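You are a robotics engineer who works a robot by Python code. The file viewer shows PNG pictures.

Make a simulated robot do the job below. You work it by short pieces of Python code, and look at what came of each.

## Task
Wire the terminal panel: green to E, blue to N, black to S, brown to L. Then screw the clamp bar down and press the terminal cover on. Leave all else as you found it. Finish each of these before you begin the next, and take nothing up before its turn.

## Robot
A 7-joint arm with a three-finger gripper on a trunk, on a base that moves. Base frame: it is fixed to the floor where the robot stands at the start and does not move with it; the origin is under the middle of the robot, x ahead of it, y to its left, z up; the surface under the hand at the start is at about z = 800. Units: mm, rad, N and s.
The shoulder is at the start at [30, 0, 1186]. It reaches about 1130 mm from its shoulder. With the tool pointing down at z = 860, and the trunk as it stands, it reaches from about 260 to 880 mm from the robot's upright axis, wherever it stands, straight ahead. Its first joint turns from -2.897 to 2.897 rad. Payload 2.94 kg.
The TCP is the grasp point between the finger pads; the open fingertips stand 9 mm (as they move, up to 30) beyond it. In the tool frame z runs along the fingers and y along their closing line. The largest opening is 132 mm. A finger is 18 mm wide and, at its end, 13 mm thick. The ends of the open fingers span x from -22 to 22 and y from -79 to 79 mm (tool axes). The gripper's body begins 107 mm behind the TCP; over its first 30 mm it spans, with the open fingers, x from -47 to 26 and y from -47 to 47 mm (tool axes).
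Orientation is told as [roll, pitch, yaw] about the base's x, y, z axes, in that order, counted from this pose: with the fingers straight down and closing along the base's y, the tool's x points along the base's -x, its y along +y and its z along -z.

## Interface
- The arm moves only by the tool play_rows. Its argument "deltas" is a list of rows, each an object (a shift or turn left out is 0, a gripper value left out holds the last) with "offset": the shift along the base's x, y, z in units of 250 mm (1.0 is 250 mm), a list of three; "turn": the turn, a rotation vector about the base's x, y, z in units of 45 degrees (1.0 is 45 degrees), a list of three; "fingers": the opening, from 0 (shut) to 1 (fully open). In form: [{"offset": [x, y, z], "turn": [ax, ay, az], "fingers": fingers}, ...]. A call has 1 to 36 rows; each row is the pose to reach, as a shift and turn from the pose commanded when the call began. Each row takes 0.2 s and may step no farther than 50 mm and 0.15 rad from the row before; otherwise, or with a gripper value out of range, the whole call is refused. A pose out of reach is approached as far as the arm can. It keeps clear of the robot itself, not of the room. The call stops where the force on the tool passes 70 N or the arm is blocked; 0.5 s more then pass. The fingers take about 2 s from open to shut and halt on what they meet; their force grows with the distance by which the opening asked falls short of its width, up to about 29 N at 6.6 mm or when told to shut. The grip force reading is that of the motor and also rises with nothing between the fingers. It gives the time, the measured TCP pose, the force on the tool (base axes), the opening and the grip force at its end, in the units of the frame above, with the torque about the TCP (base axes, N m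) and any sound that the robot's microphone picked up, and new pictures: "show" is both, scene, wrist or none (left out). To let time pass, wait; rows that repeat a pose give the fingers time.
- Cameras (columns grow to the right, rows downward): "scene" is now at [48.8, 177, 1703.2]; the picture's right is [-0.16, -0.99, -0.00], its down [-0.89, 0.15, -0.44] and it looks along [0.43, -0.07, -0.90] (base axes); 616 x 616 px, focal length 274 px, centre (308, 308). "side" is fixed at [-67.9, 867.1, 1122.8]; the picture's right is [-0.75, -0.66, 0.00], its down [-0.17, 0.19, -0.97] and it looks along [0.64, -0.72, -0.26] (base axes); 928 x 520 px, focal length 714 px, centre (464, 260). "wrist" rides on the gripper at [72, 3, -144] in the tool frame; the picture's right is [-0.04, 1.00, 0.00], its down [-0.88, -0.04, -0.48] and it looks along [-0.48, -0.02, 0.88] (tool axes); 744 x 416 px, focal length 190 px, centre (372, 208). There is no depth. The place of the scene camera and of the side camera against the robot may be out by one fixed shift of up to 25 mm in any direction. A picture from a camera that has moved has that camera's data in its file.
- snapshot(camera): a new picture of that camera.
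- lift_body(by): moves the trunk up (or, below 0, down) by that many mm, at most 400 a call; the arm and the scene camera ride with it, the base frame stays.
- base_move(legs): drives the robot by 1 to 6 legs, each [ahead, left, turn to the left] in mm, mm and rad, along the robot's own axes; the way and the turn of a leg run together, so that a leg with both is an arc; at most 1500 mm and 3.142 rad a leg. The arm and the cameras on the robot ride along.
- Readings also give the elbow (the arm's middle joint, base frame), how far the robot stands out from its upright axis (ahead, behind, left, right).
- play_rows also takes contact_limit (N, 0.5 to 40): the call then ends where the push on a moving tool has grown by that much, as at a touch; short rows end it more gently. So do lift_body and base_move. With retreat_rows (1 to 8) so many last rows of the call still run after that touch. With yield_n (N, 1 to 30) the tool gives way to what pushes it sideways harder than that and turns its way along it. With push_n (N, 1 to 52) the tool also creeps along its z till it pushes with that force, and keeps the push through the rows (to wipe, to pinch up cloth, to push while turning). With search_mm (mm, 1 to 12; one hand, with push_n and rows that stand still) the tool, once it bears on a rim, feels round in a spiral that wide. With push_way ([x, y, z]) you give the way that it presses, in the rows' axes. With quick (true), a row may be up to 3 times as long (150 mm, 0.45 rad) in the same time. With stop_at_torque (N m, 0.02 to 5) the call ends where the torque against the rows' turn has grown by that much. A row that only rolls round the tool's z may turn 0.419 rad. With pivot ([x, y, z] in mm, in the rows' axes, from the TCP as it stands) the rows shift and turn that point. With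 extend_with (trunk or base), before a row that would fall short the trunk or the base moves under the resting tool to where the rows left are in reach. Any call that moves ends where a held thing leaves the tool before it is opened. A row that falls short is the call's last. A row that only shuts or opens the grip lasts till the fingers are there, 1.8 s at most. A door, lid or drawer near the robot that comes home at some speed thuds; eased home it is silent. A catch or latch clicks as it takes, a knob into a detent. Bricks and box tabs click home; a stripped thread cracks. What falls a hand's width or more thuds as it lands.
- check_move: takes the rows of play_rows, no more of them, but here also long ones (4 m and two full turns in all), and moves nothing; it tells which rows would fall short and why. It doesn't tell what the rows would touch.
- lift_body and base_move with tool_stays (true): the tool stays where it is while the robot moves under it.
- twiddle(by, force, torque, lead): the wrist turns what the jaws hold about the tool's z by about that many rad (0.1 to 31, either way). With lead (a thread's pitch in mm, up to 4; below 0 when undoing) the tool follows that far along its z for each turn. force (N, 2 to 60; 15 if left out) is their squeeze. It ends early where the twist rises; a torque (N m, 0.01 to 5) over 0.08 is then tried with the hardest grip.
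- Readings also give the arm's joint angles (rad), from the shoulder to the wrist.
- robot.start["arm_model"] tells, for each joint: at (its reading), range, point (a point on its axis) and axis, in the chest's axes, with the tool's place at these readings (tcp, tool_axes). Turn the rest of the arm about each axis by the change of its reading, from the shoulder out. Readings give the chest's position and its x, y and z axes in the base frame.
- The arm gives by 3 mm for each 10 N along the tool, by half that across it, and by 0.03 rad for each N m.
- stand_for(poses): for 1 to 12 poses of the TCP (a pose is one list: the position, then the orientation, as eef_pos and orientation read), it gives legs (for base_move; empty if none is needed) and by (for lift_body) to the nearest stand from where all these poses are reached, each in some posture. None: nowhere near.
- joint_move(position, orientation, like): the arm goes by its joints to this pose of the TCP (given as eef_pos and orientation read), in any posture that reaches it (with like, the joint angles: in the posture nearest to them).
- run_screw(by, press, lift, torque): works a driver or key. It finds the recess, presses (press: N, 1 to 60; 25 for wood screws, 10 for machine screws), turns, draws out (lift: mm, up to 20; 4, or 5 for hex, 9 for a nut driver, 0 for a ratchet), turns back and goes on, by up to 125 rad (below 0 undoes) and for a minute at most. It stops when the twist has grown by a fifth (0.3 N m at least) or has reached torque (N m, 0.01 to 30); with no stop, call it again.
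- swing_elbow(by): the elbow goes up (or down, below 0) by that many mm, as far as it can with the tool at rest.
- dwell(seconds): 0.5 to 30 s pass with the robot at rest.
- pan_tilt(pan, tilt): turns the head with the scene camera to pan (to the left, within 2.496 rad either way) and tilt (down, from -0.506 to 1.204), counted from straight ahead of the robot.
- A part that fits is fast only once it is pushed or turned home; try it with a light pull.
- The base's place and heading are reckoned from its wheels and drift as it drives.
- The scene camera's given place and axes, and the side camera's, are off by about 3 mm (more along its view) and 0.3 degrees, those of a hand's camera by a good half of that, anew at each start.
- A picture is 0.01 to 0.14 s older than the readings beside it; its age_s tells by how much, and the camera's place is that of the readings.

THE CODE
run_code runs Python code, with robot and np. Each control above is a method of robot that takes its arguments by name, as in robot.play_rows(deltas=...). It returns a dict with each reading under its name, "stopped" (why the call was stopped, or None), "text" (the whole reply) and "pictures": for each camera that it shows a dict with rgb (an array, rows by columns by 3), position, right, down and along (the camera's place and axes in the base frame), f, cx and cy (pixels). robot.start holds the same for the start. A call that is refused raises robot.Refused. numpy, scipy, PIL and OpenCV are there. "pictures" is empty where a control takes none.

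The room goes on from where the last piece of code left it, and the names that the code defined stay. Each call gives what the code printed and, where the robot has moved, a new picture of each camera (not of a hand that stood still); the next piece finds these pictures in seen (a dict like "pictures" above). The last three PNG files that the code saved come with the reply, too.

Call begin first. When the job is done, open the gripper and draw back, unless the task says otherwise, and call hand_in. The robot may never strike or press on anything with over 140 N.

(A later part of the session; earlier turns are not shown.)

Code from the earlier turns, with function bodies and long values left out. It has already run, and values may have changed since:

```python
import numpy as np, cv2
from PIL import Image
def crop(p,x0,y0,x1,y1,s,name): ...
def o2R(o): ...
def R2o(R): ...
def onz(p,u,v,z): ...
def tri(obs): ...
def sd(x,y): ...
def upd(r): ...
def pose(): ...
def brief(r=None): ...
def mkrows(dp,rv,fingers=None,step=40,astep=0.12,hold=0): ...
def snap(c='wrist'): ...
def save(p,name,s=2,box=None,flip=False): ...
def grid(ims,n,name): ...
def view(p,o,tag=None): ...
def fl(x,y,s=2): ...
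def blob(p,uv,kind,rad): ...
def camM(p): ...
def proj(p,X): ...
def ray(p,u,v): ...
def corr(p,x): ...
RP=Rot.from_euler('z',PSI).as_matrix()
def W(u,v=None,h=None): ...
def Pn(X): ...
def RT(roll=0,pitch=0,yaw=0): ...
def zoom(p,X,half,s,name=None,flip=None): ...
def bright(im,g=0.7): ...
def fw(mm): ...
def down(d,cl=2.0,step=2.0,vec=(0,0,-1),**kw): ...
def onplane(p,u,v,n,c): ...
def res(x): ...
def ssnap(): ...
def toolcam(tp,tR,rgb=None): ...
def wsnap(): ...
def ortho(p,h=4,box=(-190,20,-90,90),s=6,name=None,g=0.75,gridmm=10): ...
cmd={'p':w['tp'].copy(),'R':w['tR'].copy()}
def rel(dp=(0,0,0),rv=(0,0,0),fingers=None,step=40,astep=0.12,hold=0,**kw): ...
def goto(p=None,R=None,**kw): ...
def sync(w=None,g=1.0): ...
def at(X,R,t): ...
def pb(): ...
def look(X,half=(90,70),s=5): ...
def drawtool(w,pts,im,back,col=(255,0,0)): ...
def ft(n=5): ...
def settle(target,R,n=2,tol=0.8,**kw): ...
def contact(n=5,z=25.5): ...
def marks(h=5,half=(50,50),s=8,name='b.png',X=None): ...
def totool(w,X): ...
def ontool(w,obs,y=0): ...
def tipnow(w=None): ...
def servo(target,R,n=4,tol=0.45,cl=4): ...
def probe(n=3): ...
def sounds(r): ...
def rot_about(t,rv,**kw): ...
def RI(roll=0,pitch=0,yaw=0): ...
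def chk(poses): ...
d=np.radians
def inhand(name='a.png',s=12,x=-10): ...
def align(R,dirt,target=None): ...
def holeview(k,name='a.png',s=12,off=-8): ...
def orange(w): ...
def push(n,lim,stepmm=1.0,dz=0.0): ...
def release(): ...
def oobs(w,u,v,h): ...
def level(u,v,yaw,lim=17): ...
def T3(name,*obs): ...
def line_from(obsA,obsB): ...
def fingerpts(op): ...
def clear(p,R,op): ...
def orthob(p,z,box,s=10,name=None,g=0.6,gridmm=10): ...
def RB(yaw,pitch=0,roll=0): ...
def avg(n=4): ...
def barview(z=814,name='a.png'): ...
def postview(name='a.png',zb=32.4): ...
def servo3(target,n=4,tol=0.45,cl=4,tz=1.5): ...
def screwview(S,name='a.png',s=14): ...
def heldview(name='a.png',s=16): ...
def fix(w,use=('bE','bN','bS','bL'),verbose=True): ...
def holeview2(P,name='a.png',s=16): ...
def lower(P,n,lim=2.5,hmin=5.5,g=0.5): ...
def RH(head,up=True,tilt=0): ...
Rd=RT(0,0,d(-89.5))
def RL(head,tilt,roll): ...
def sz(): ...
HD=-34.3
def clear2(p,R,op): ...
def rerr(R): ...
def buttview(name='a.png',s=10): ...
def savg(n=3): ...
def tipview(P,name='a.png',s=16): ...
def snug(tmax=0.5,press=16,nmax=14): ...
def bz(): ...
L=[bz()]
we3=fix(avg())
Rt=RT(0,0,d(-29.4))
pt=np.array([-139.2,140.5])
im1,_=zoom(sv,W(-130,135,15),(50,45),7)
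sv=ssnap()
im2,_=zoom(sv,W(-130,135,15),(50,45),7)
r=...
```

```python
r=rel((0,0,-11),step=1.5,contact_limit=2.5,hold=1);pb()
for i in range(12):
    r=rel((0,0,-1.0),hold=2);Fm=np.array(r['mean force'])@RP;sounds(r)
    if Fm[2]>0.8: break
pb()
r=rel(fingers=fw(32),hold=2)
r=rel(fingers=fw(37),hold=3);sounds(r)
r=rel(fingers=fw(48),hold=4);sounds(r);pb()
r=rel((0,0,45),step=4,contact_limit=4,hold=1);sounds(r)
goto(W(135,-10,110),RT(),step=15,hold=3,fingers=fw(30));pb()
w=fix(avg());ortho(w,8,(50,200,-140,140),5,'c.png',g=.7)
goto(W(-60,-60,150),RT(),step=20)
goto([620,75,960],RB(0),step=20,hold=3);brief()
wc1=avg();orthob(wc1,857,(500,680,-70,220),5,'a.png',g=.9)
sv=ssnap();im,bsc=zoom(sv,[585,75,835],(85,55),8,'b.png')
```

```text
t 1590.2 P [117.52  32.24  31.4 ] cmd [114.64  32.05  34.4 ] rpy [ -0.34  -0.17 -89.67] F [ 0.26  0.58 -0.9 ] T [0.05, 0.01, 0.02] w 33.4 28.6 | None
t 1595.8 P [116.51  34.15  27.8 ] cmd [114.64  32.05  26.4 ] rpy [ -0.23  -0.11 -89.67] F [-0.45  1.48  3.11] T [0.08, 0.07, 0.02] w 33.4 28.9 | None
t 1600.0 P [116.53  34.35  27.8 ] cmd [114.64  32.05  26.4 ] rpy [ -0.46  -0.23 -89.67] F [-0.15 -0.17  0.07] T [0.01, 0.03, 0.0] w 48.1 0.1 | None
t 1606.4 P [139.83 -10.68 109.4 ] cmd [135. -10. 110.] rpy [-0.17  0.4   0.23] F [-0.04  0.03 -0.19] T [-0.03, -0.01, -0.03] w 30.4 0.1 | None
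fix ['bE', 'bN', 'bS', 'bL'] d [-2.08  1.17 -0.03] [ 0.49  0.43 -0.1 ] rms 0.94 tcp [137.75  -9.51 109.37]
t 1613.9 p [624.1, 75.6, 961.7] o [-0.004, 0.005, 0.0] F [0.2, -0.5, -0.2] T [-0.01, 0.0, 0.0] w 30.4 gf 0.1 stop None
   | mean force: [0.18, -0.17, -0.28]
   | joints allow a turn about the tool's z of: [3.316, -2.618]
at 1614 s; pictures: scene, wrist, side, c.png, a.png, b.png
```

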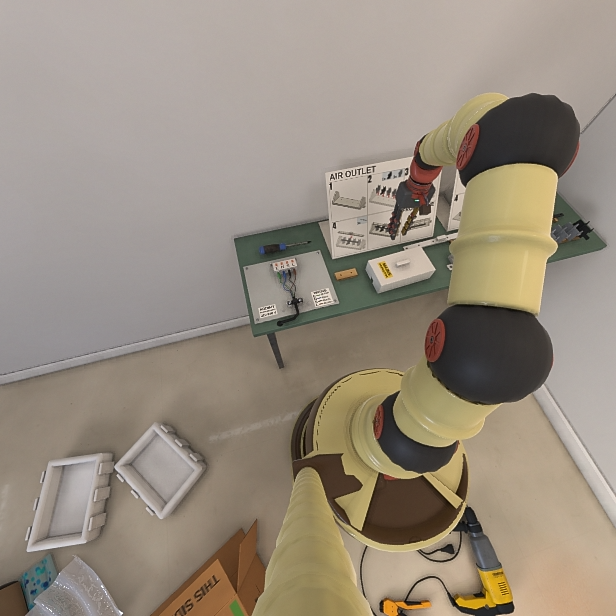

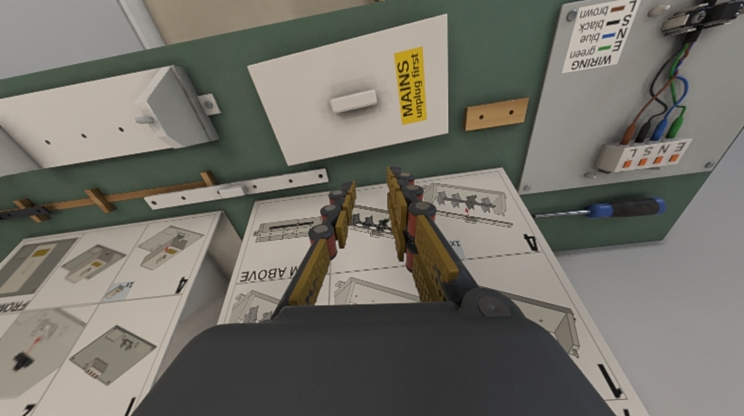

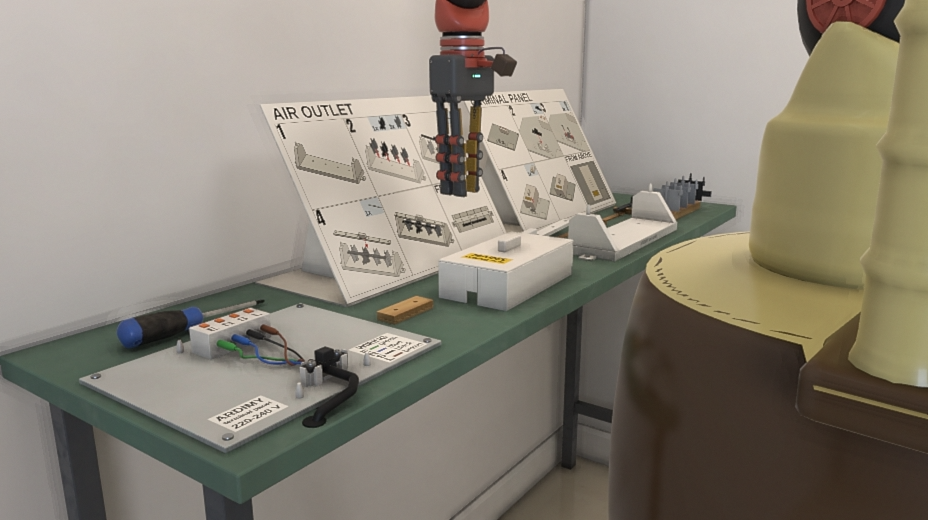

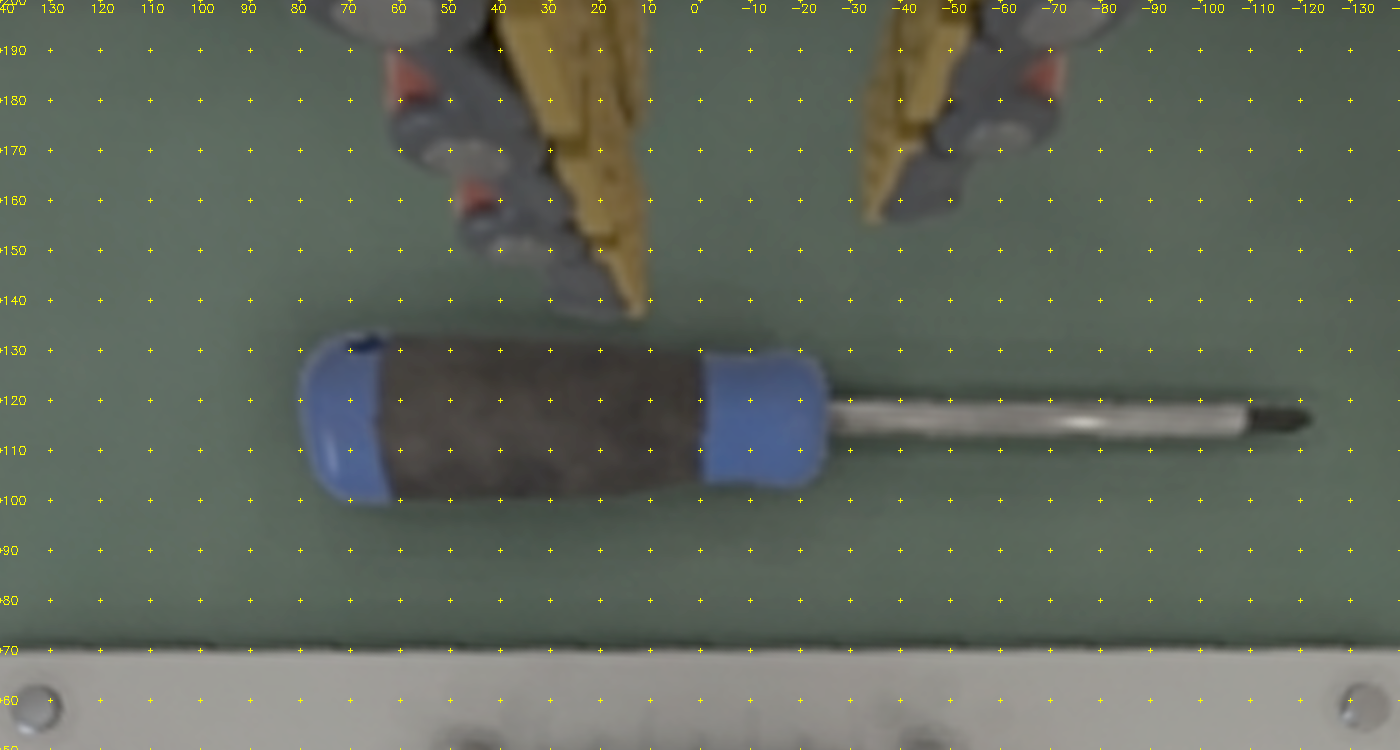

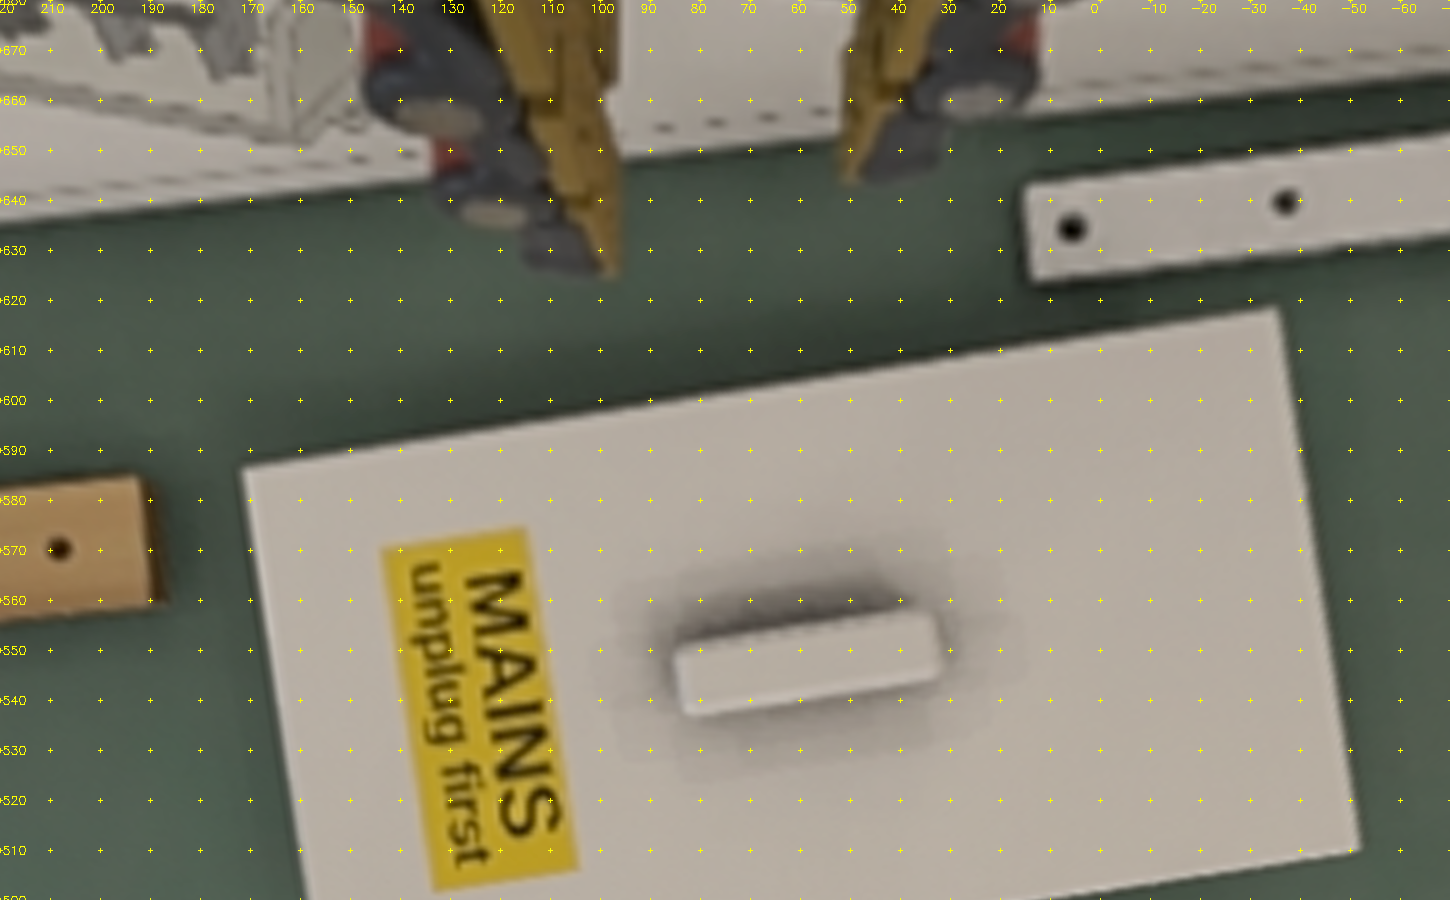

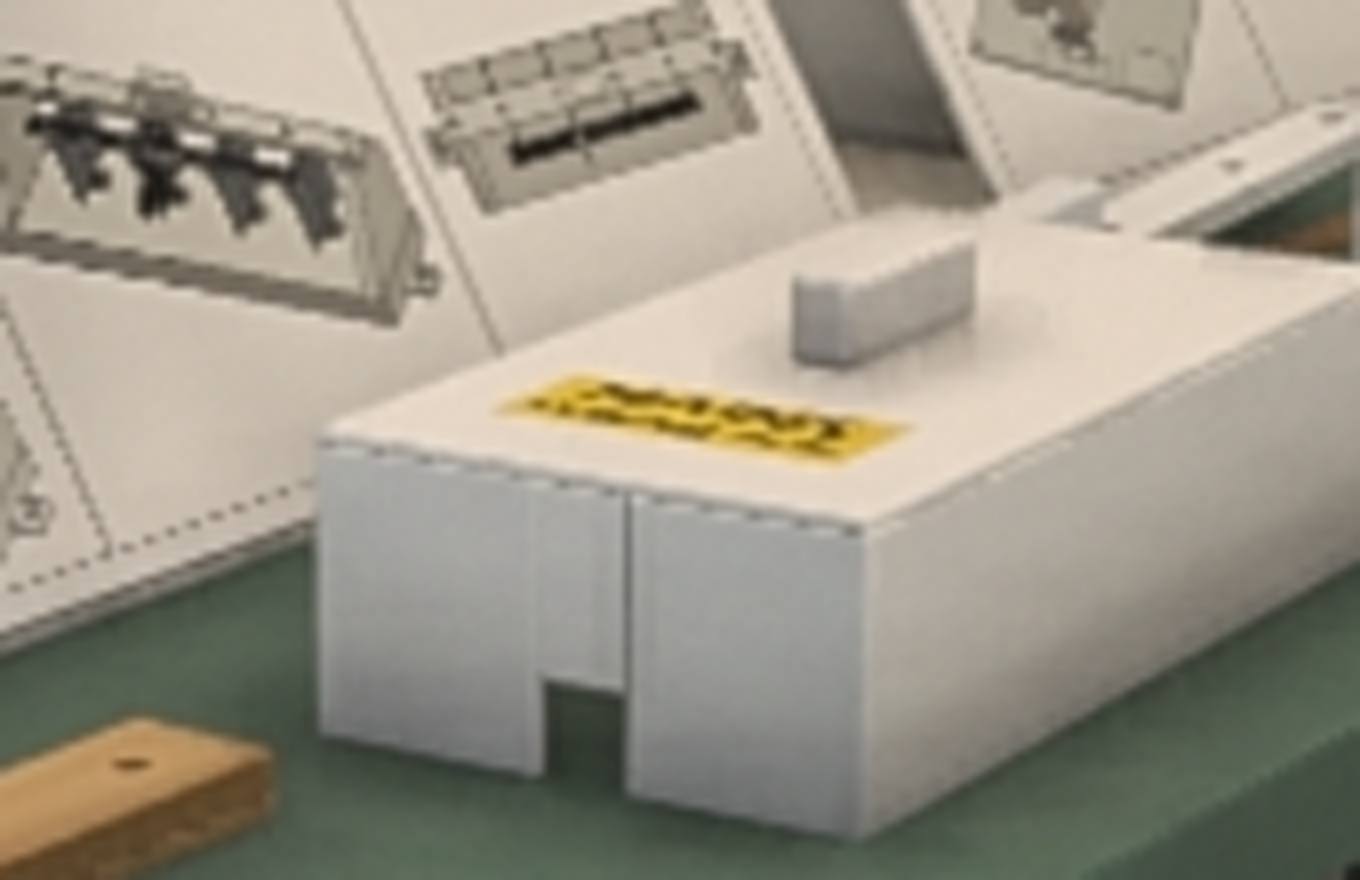

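```python
sync()
print(pose())
```

```text
(array([624.1,  75.6, 961.7]), array([[-1., -0., -0.],
       [ 0.,  1., -0.],
       [ 0., -0., -1.]]))
at 1614 s; pictures: none, as the robot has not moved
```

```python
wc2=avg(4)
save(wc2,'a.png',2,flip=True)
orthob(wc2,857,(440,680,-90,210),4,'b.png',gridmm=20)
sv=savg(2);save(sv,'c.png',1.6)
brief()
```

```text
t 1613.9 p [624.1, 75.6, 961.7] o [-0.004, 0.005, 0.0] F [0.2, -0.5, -0.2] T [-0.01, 0.0, 0.0] w 30.4 gf 0.1 stop None
   | mean force: [0.18, -0.17, -0.28]
   | joints allow a turn about the tool's z of: [3.316, -2.618]
at 1614 s; pictures: a.png, b.png, c.png
```

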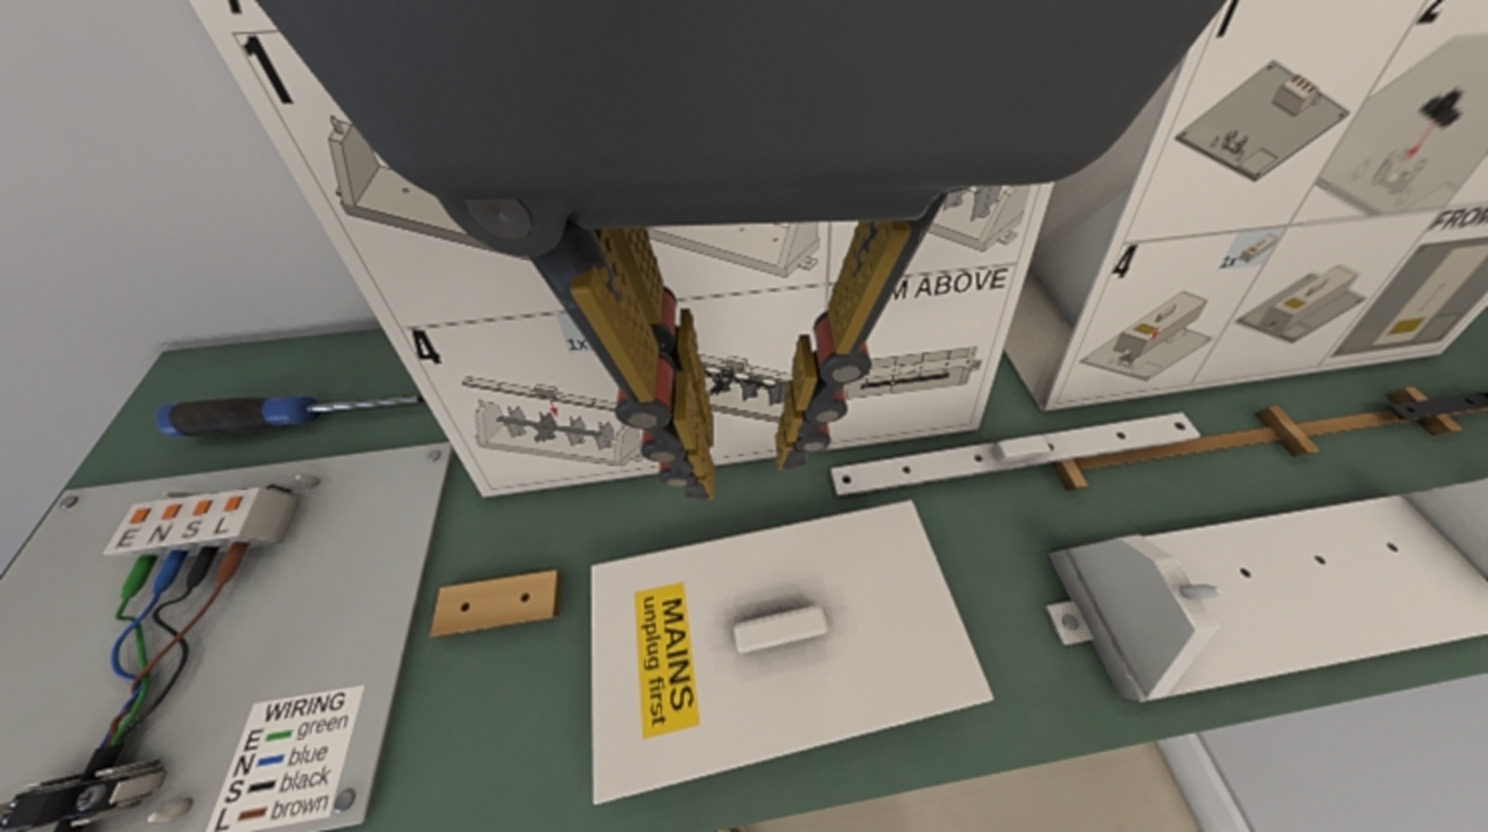

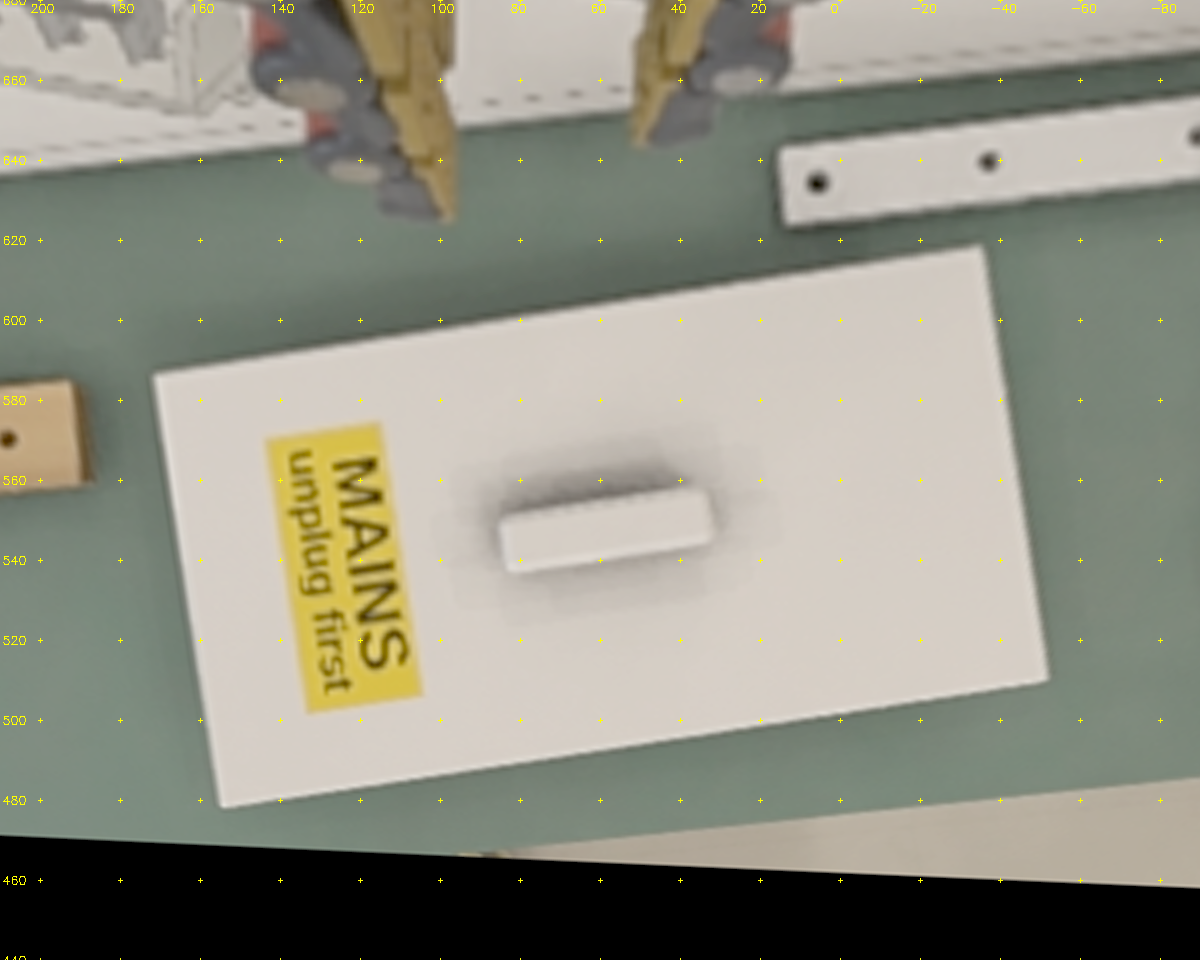

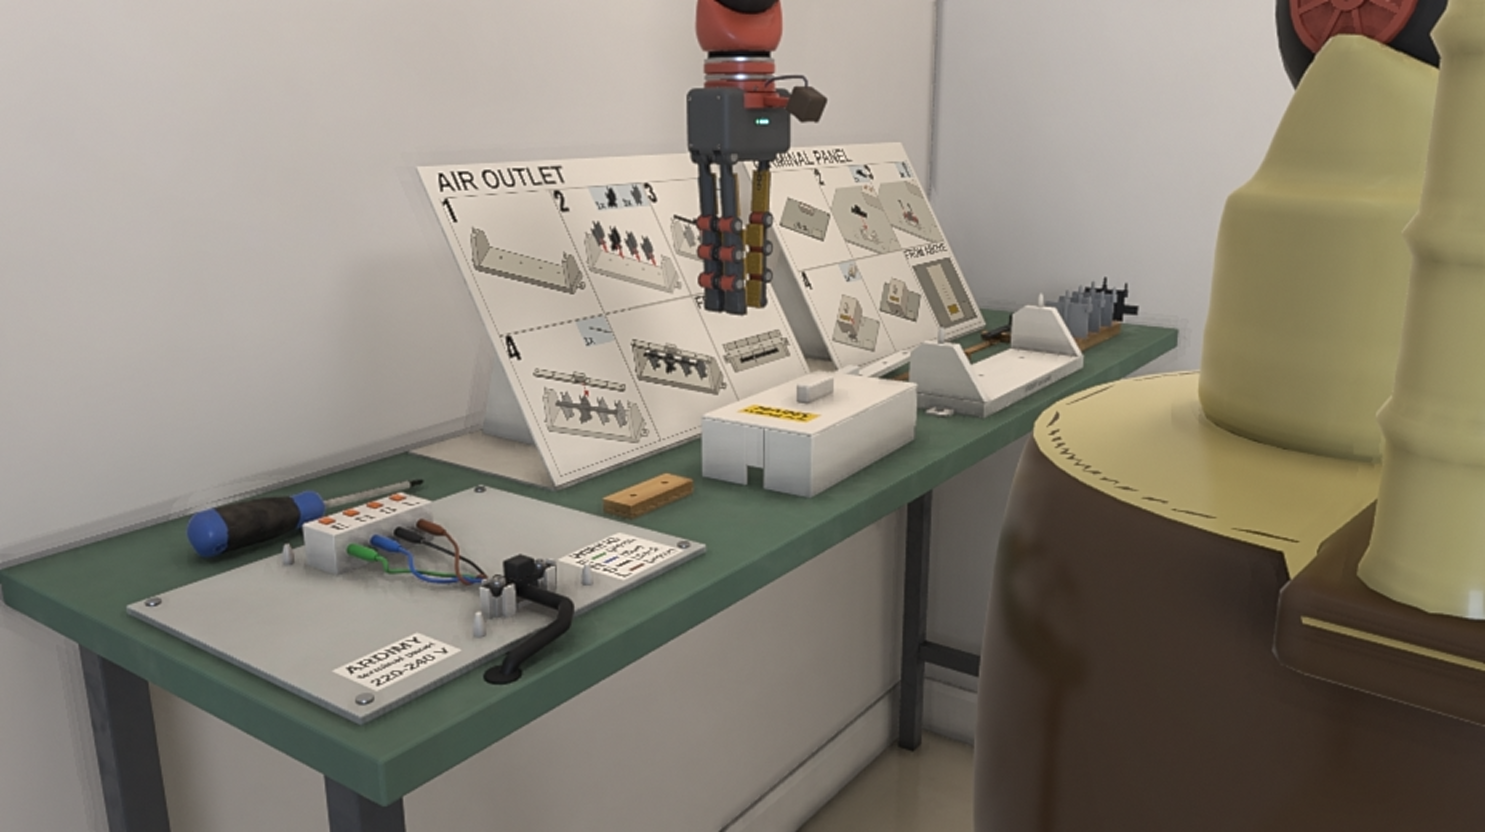

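```python
wc2p=pose()
goto([590,110,1000],RB(0))
r=goto(W(0,0,150),RT(),hold=2)
brief()
wp1=avg(4);save(wp1,'a.png',2,flip=True)
```

```text
!! off by [-5.62  0.25 -6.1 ]
t 1618.8 p [606.2, 466.7, 952.4] o [0.005, -0.002, 0.098] F [-0.8, -0.2, -0.4] T [0.01, 0.04, 0.05] w 30.4 gf 0.0 stop None
   | mean force: [-0.06, 0.42, -0.05]
   | joints allow a turn about the tool's z of: [2.793, -3.142]
at 1619 s; pictures: scene, wrist, side, a.png
```

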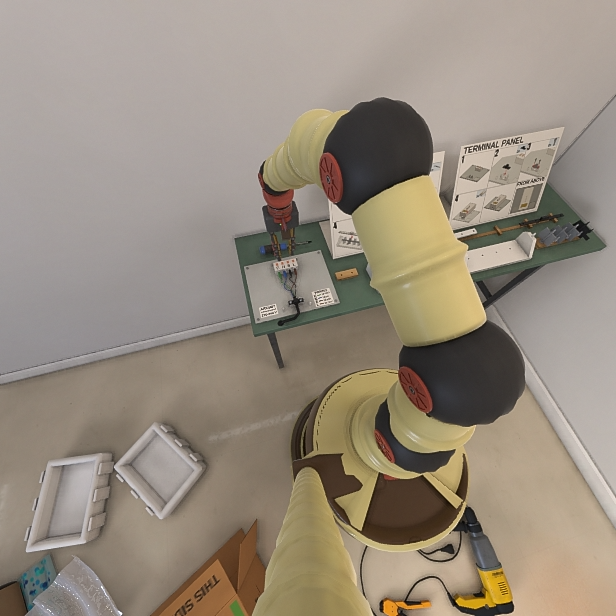

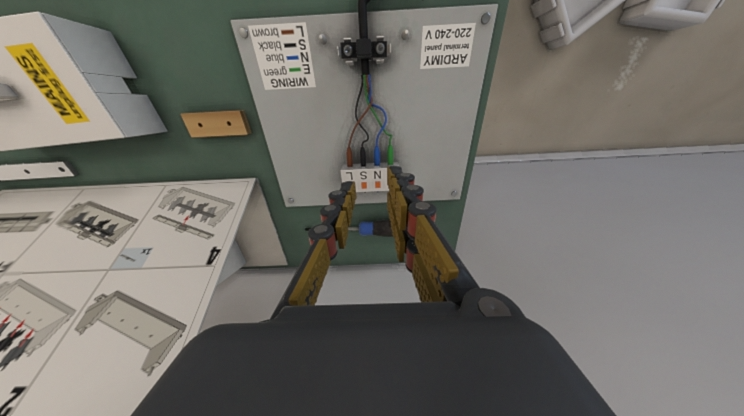

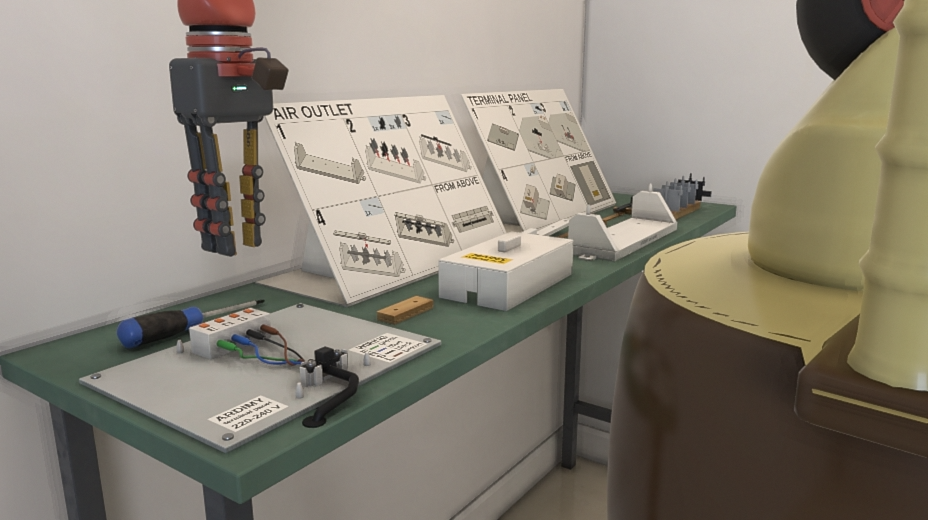

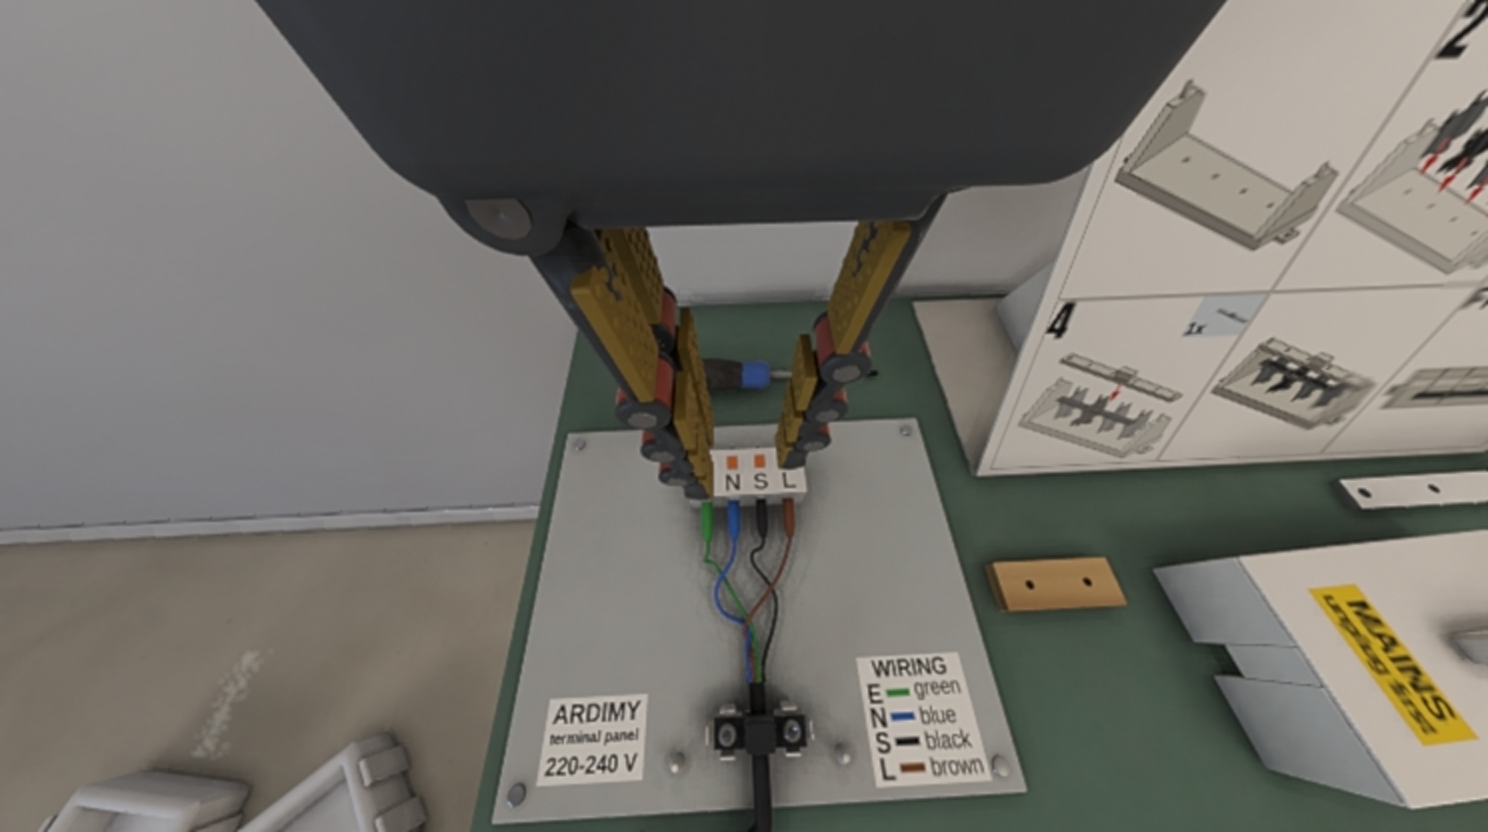

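```python
print({k:v for k,v in LM.items()} if 'LM' in globals() else '')
sync()
r=goto(W(-15,0,110),RT(),fingers=0.95,hold=8)
sync()
wp2=avg(4);wp2f=fix(wp2)
print(Pn(wp2['tp']))
save(wp2,'a.png',2,flip=True)
ortho(wp2f if wp2f is not None else wp2,0,(-180,80,-160,160),4,'b.png',gridmm=20)
```

```text
fix ['bE', 'bN', 'bS', 'bL'] d [-0.28  0.33  0.05] [0.16 0.17 0.15] rms 0.27 tcp [-14.17   0.3  111.75]
[-13.89  -0.02 111.7 ]
at 1621 s; pictures: scene, wrist, side, a.png, b.png
```

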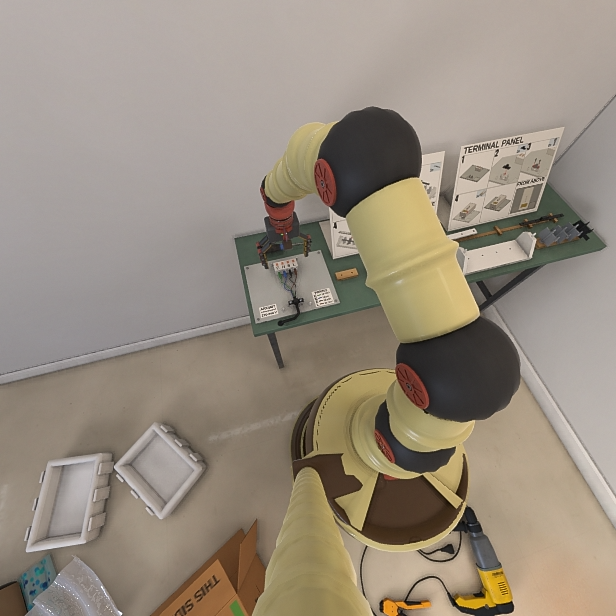

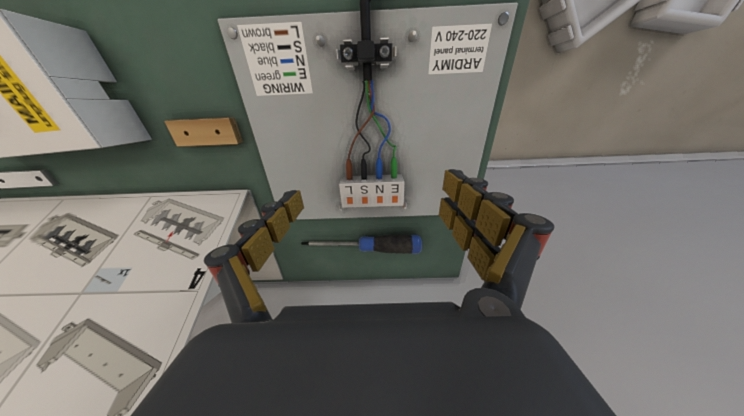

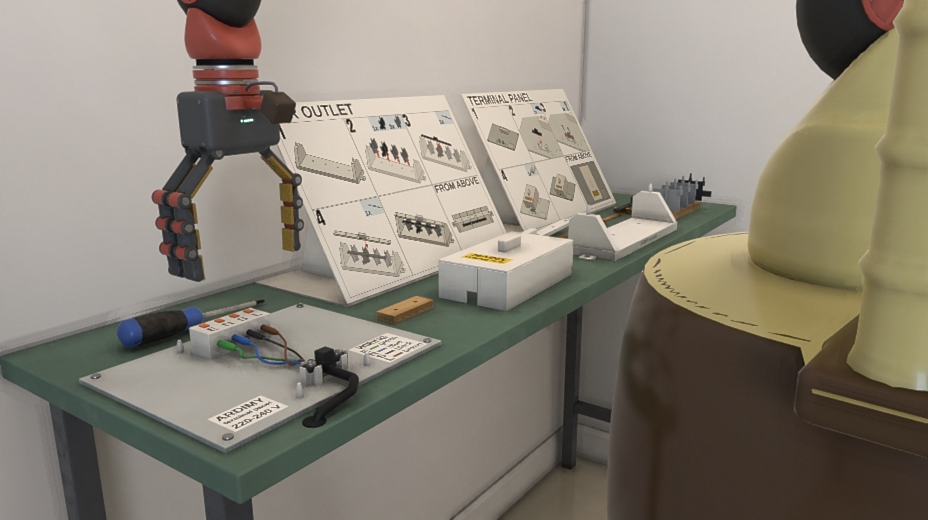

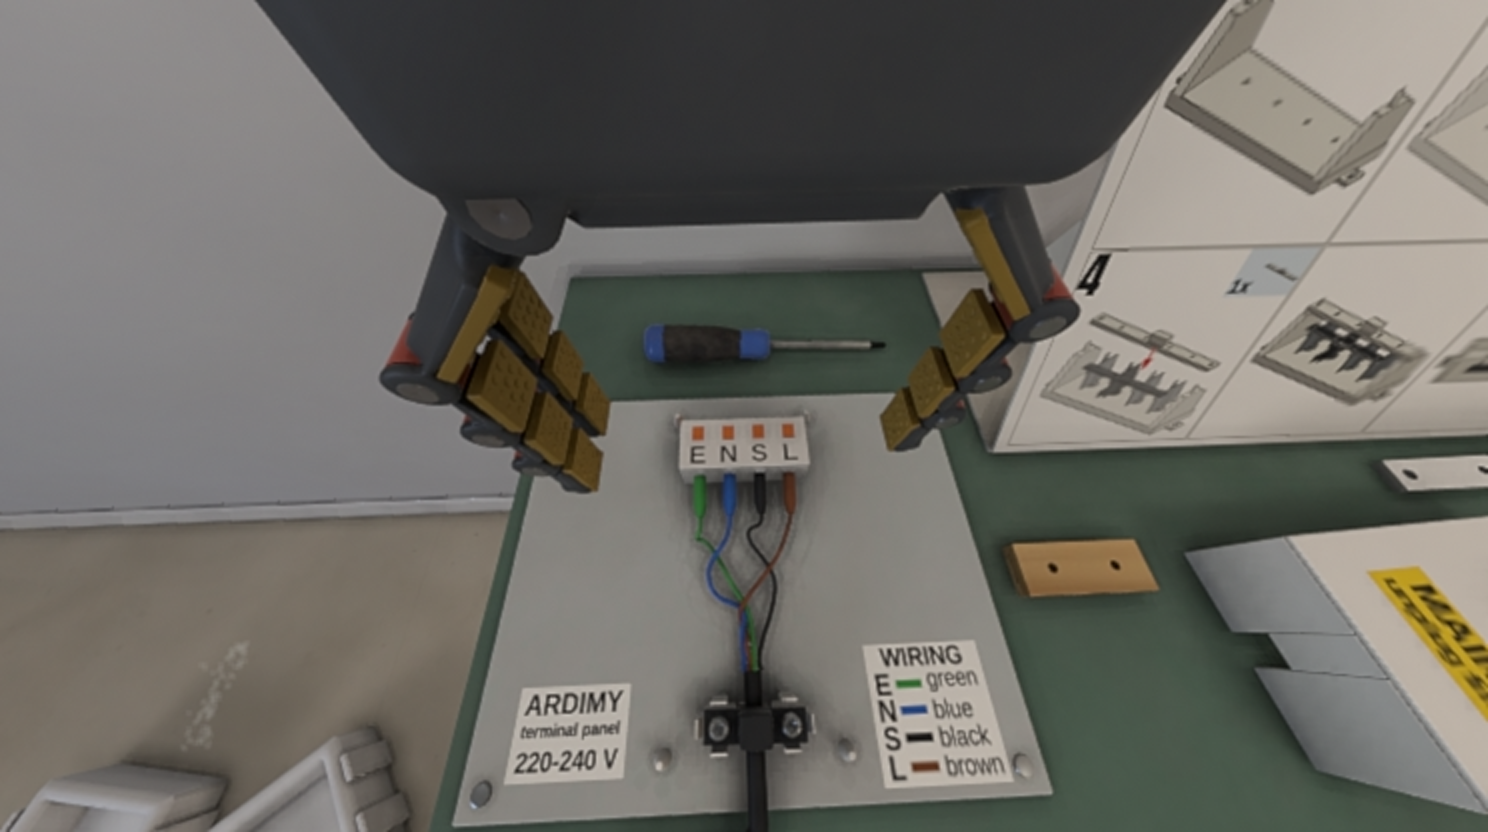

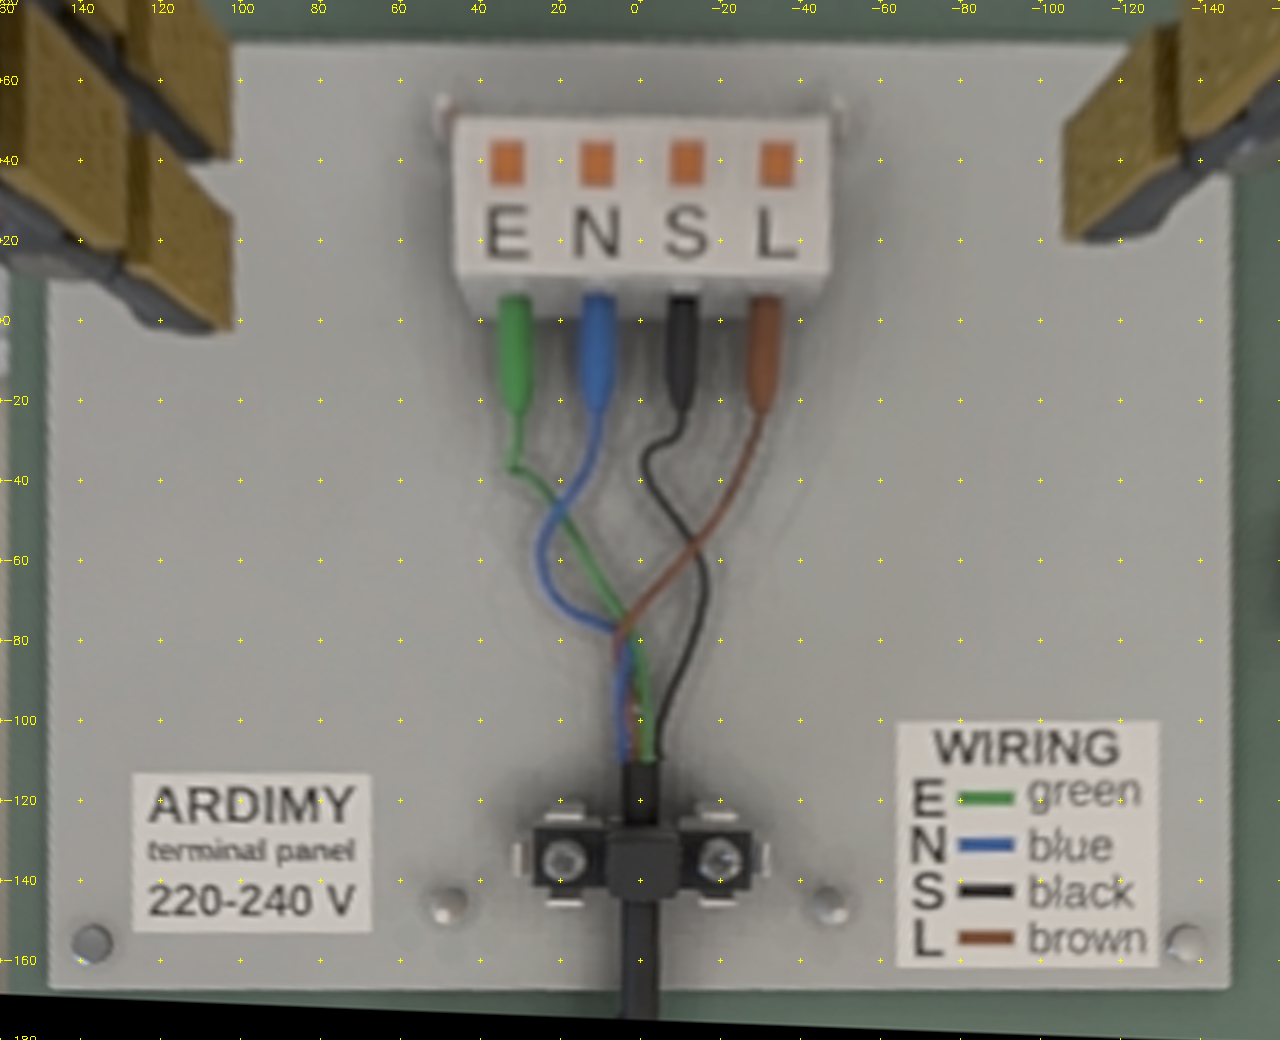

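```python
r=goto(W(75,0,75),RT(),hold=3)
sync()
wp3=avg(5);wp3f=fix(wp3)
ortho(wp3f,0,(-20,80,-160,160),4,'a.png',gridmm=20)
ortho(wp3f,14,(20,70,-65,65),10,'b.png',gridmm=10)
ortho(wp2f,14,(-170,-120,-65,65),10,'c.png',gridmm=10)
```

```text
fix ['bE', 'bN', 'bS', 'bL'] d [-1.24  0.39 -0.15] [0.08 0.18 0.32] rms 0.52 tcp [75.73 -0.78 77.85]
at 1622 s; pictures: scene, wrist, side, a.png, b.png, c.png
```

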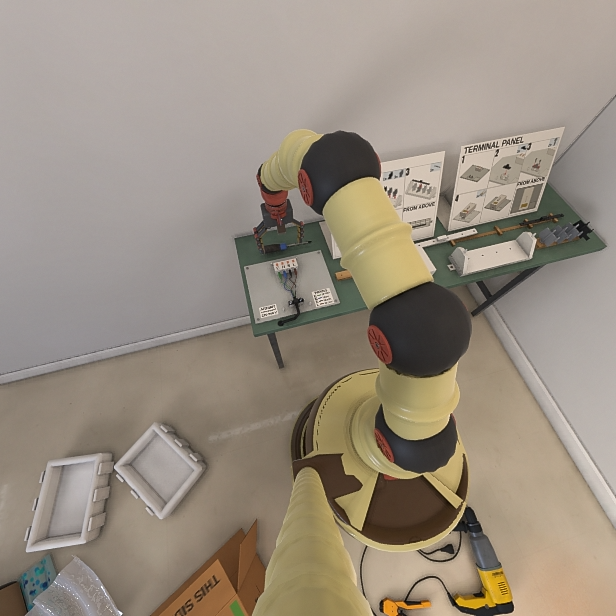

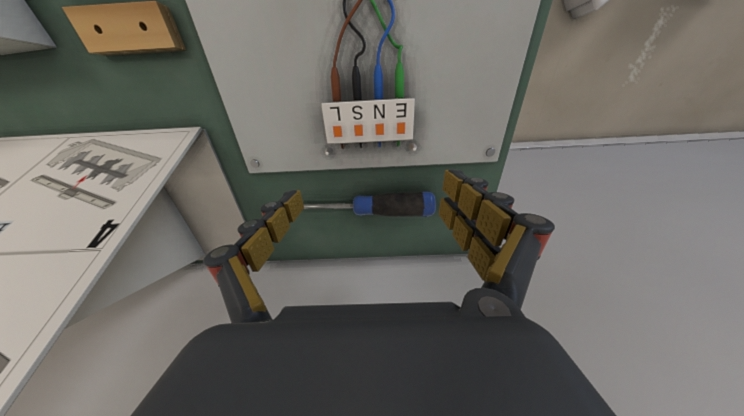

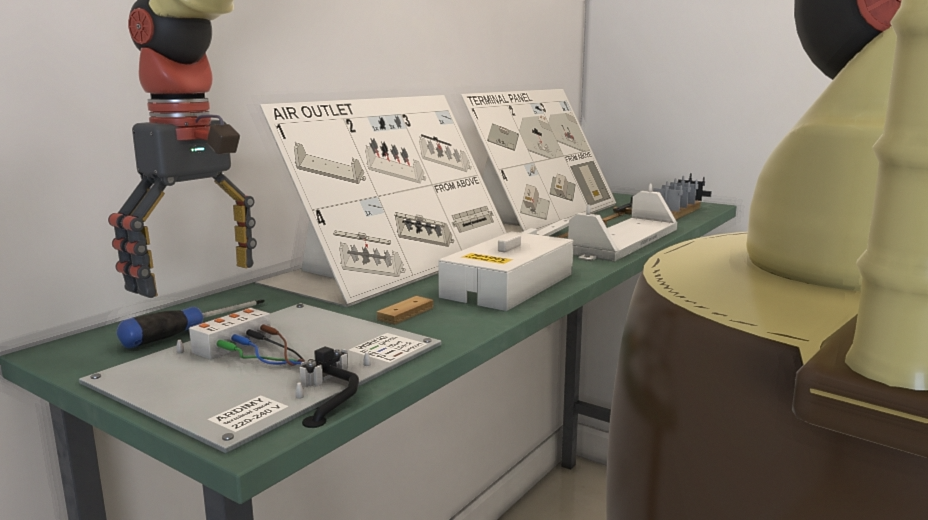

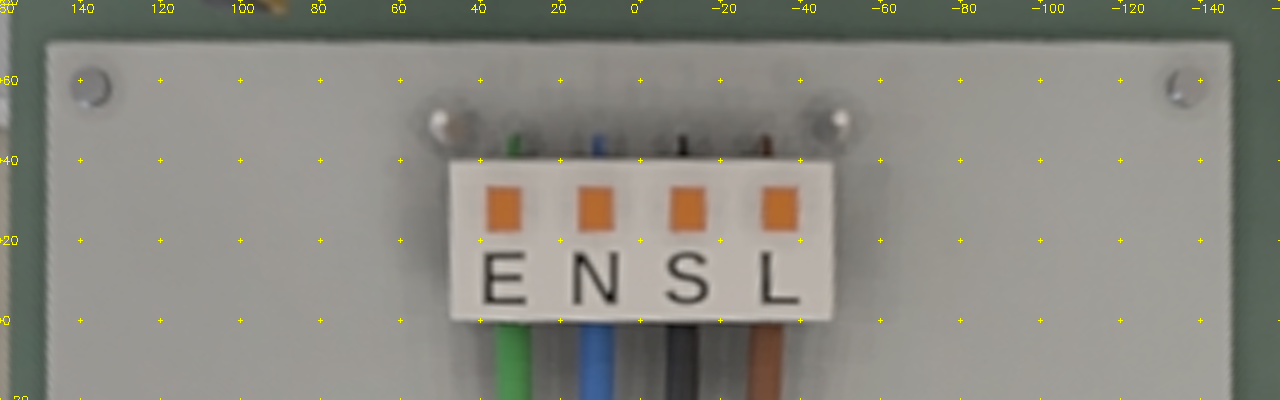

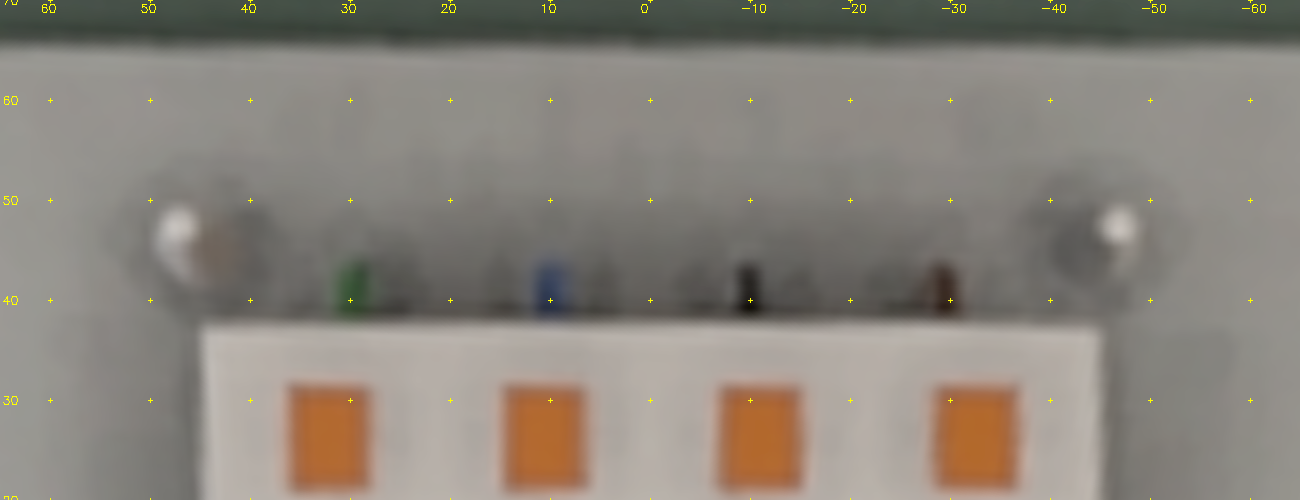

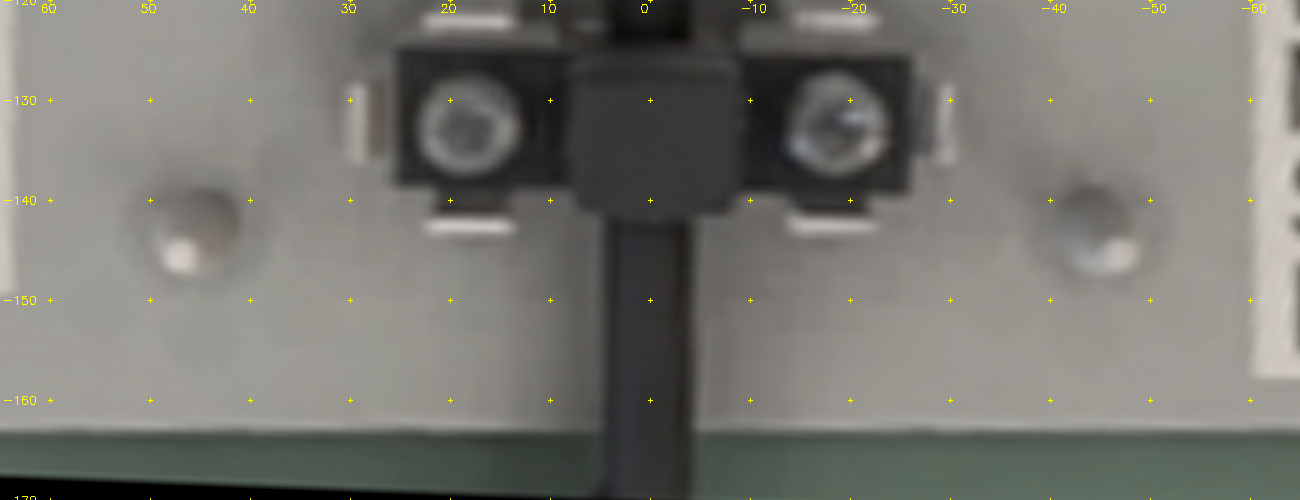

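```python
goto(W(20,0,150),RT(),fingers=0.3)
sync()
chk([([548,60,960],RB(-81.2)),([548,60,880],RB(-81.2))])
r=goto([560,200,975],RB(-40))
r=goto([548,60,960],RB(-81.2),hold=3)
brief();sync()
wc3=avg(4);save(wc3,'a.png',2,flip=True)
orthob(wc3,857,(440,680,-90,210),4,'b.png',gridmm=20)
```

```text
every row is in reach
t 1628.6 p [548.5, 60.3, 961.8] o [-0.005, -0.001, -1.412] F [-0.2, 0.6, -0.1] T [-0.01, 0.0, 0.01] w 39.7 gf 0.0 stop None
   | mean force: [0.0, -0.45, -0.15]
   | joints allow a turn about the tool's z of: [1.92, -3.84]
at 1629 s; pictures: scene, wrist, side, a.png, b.png
```

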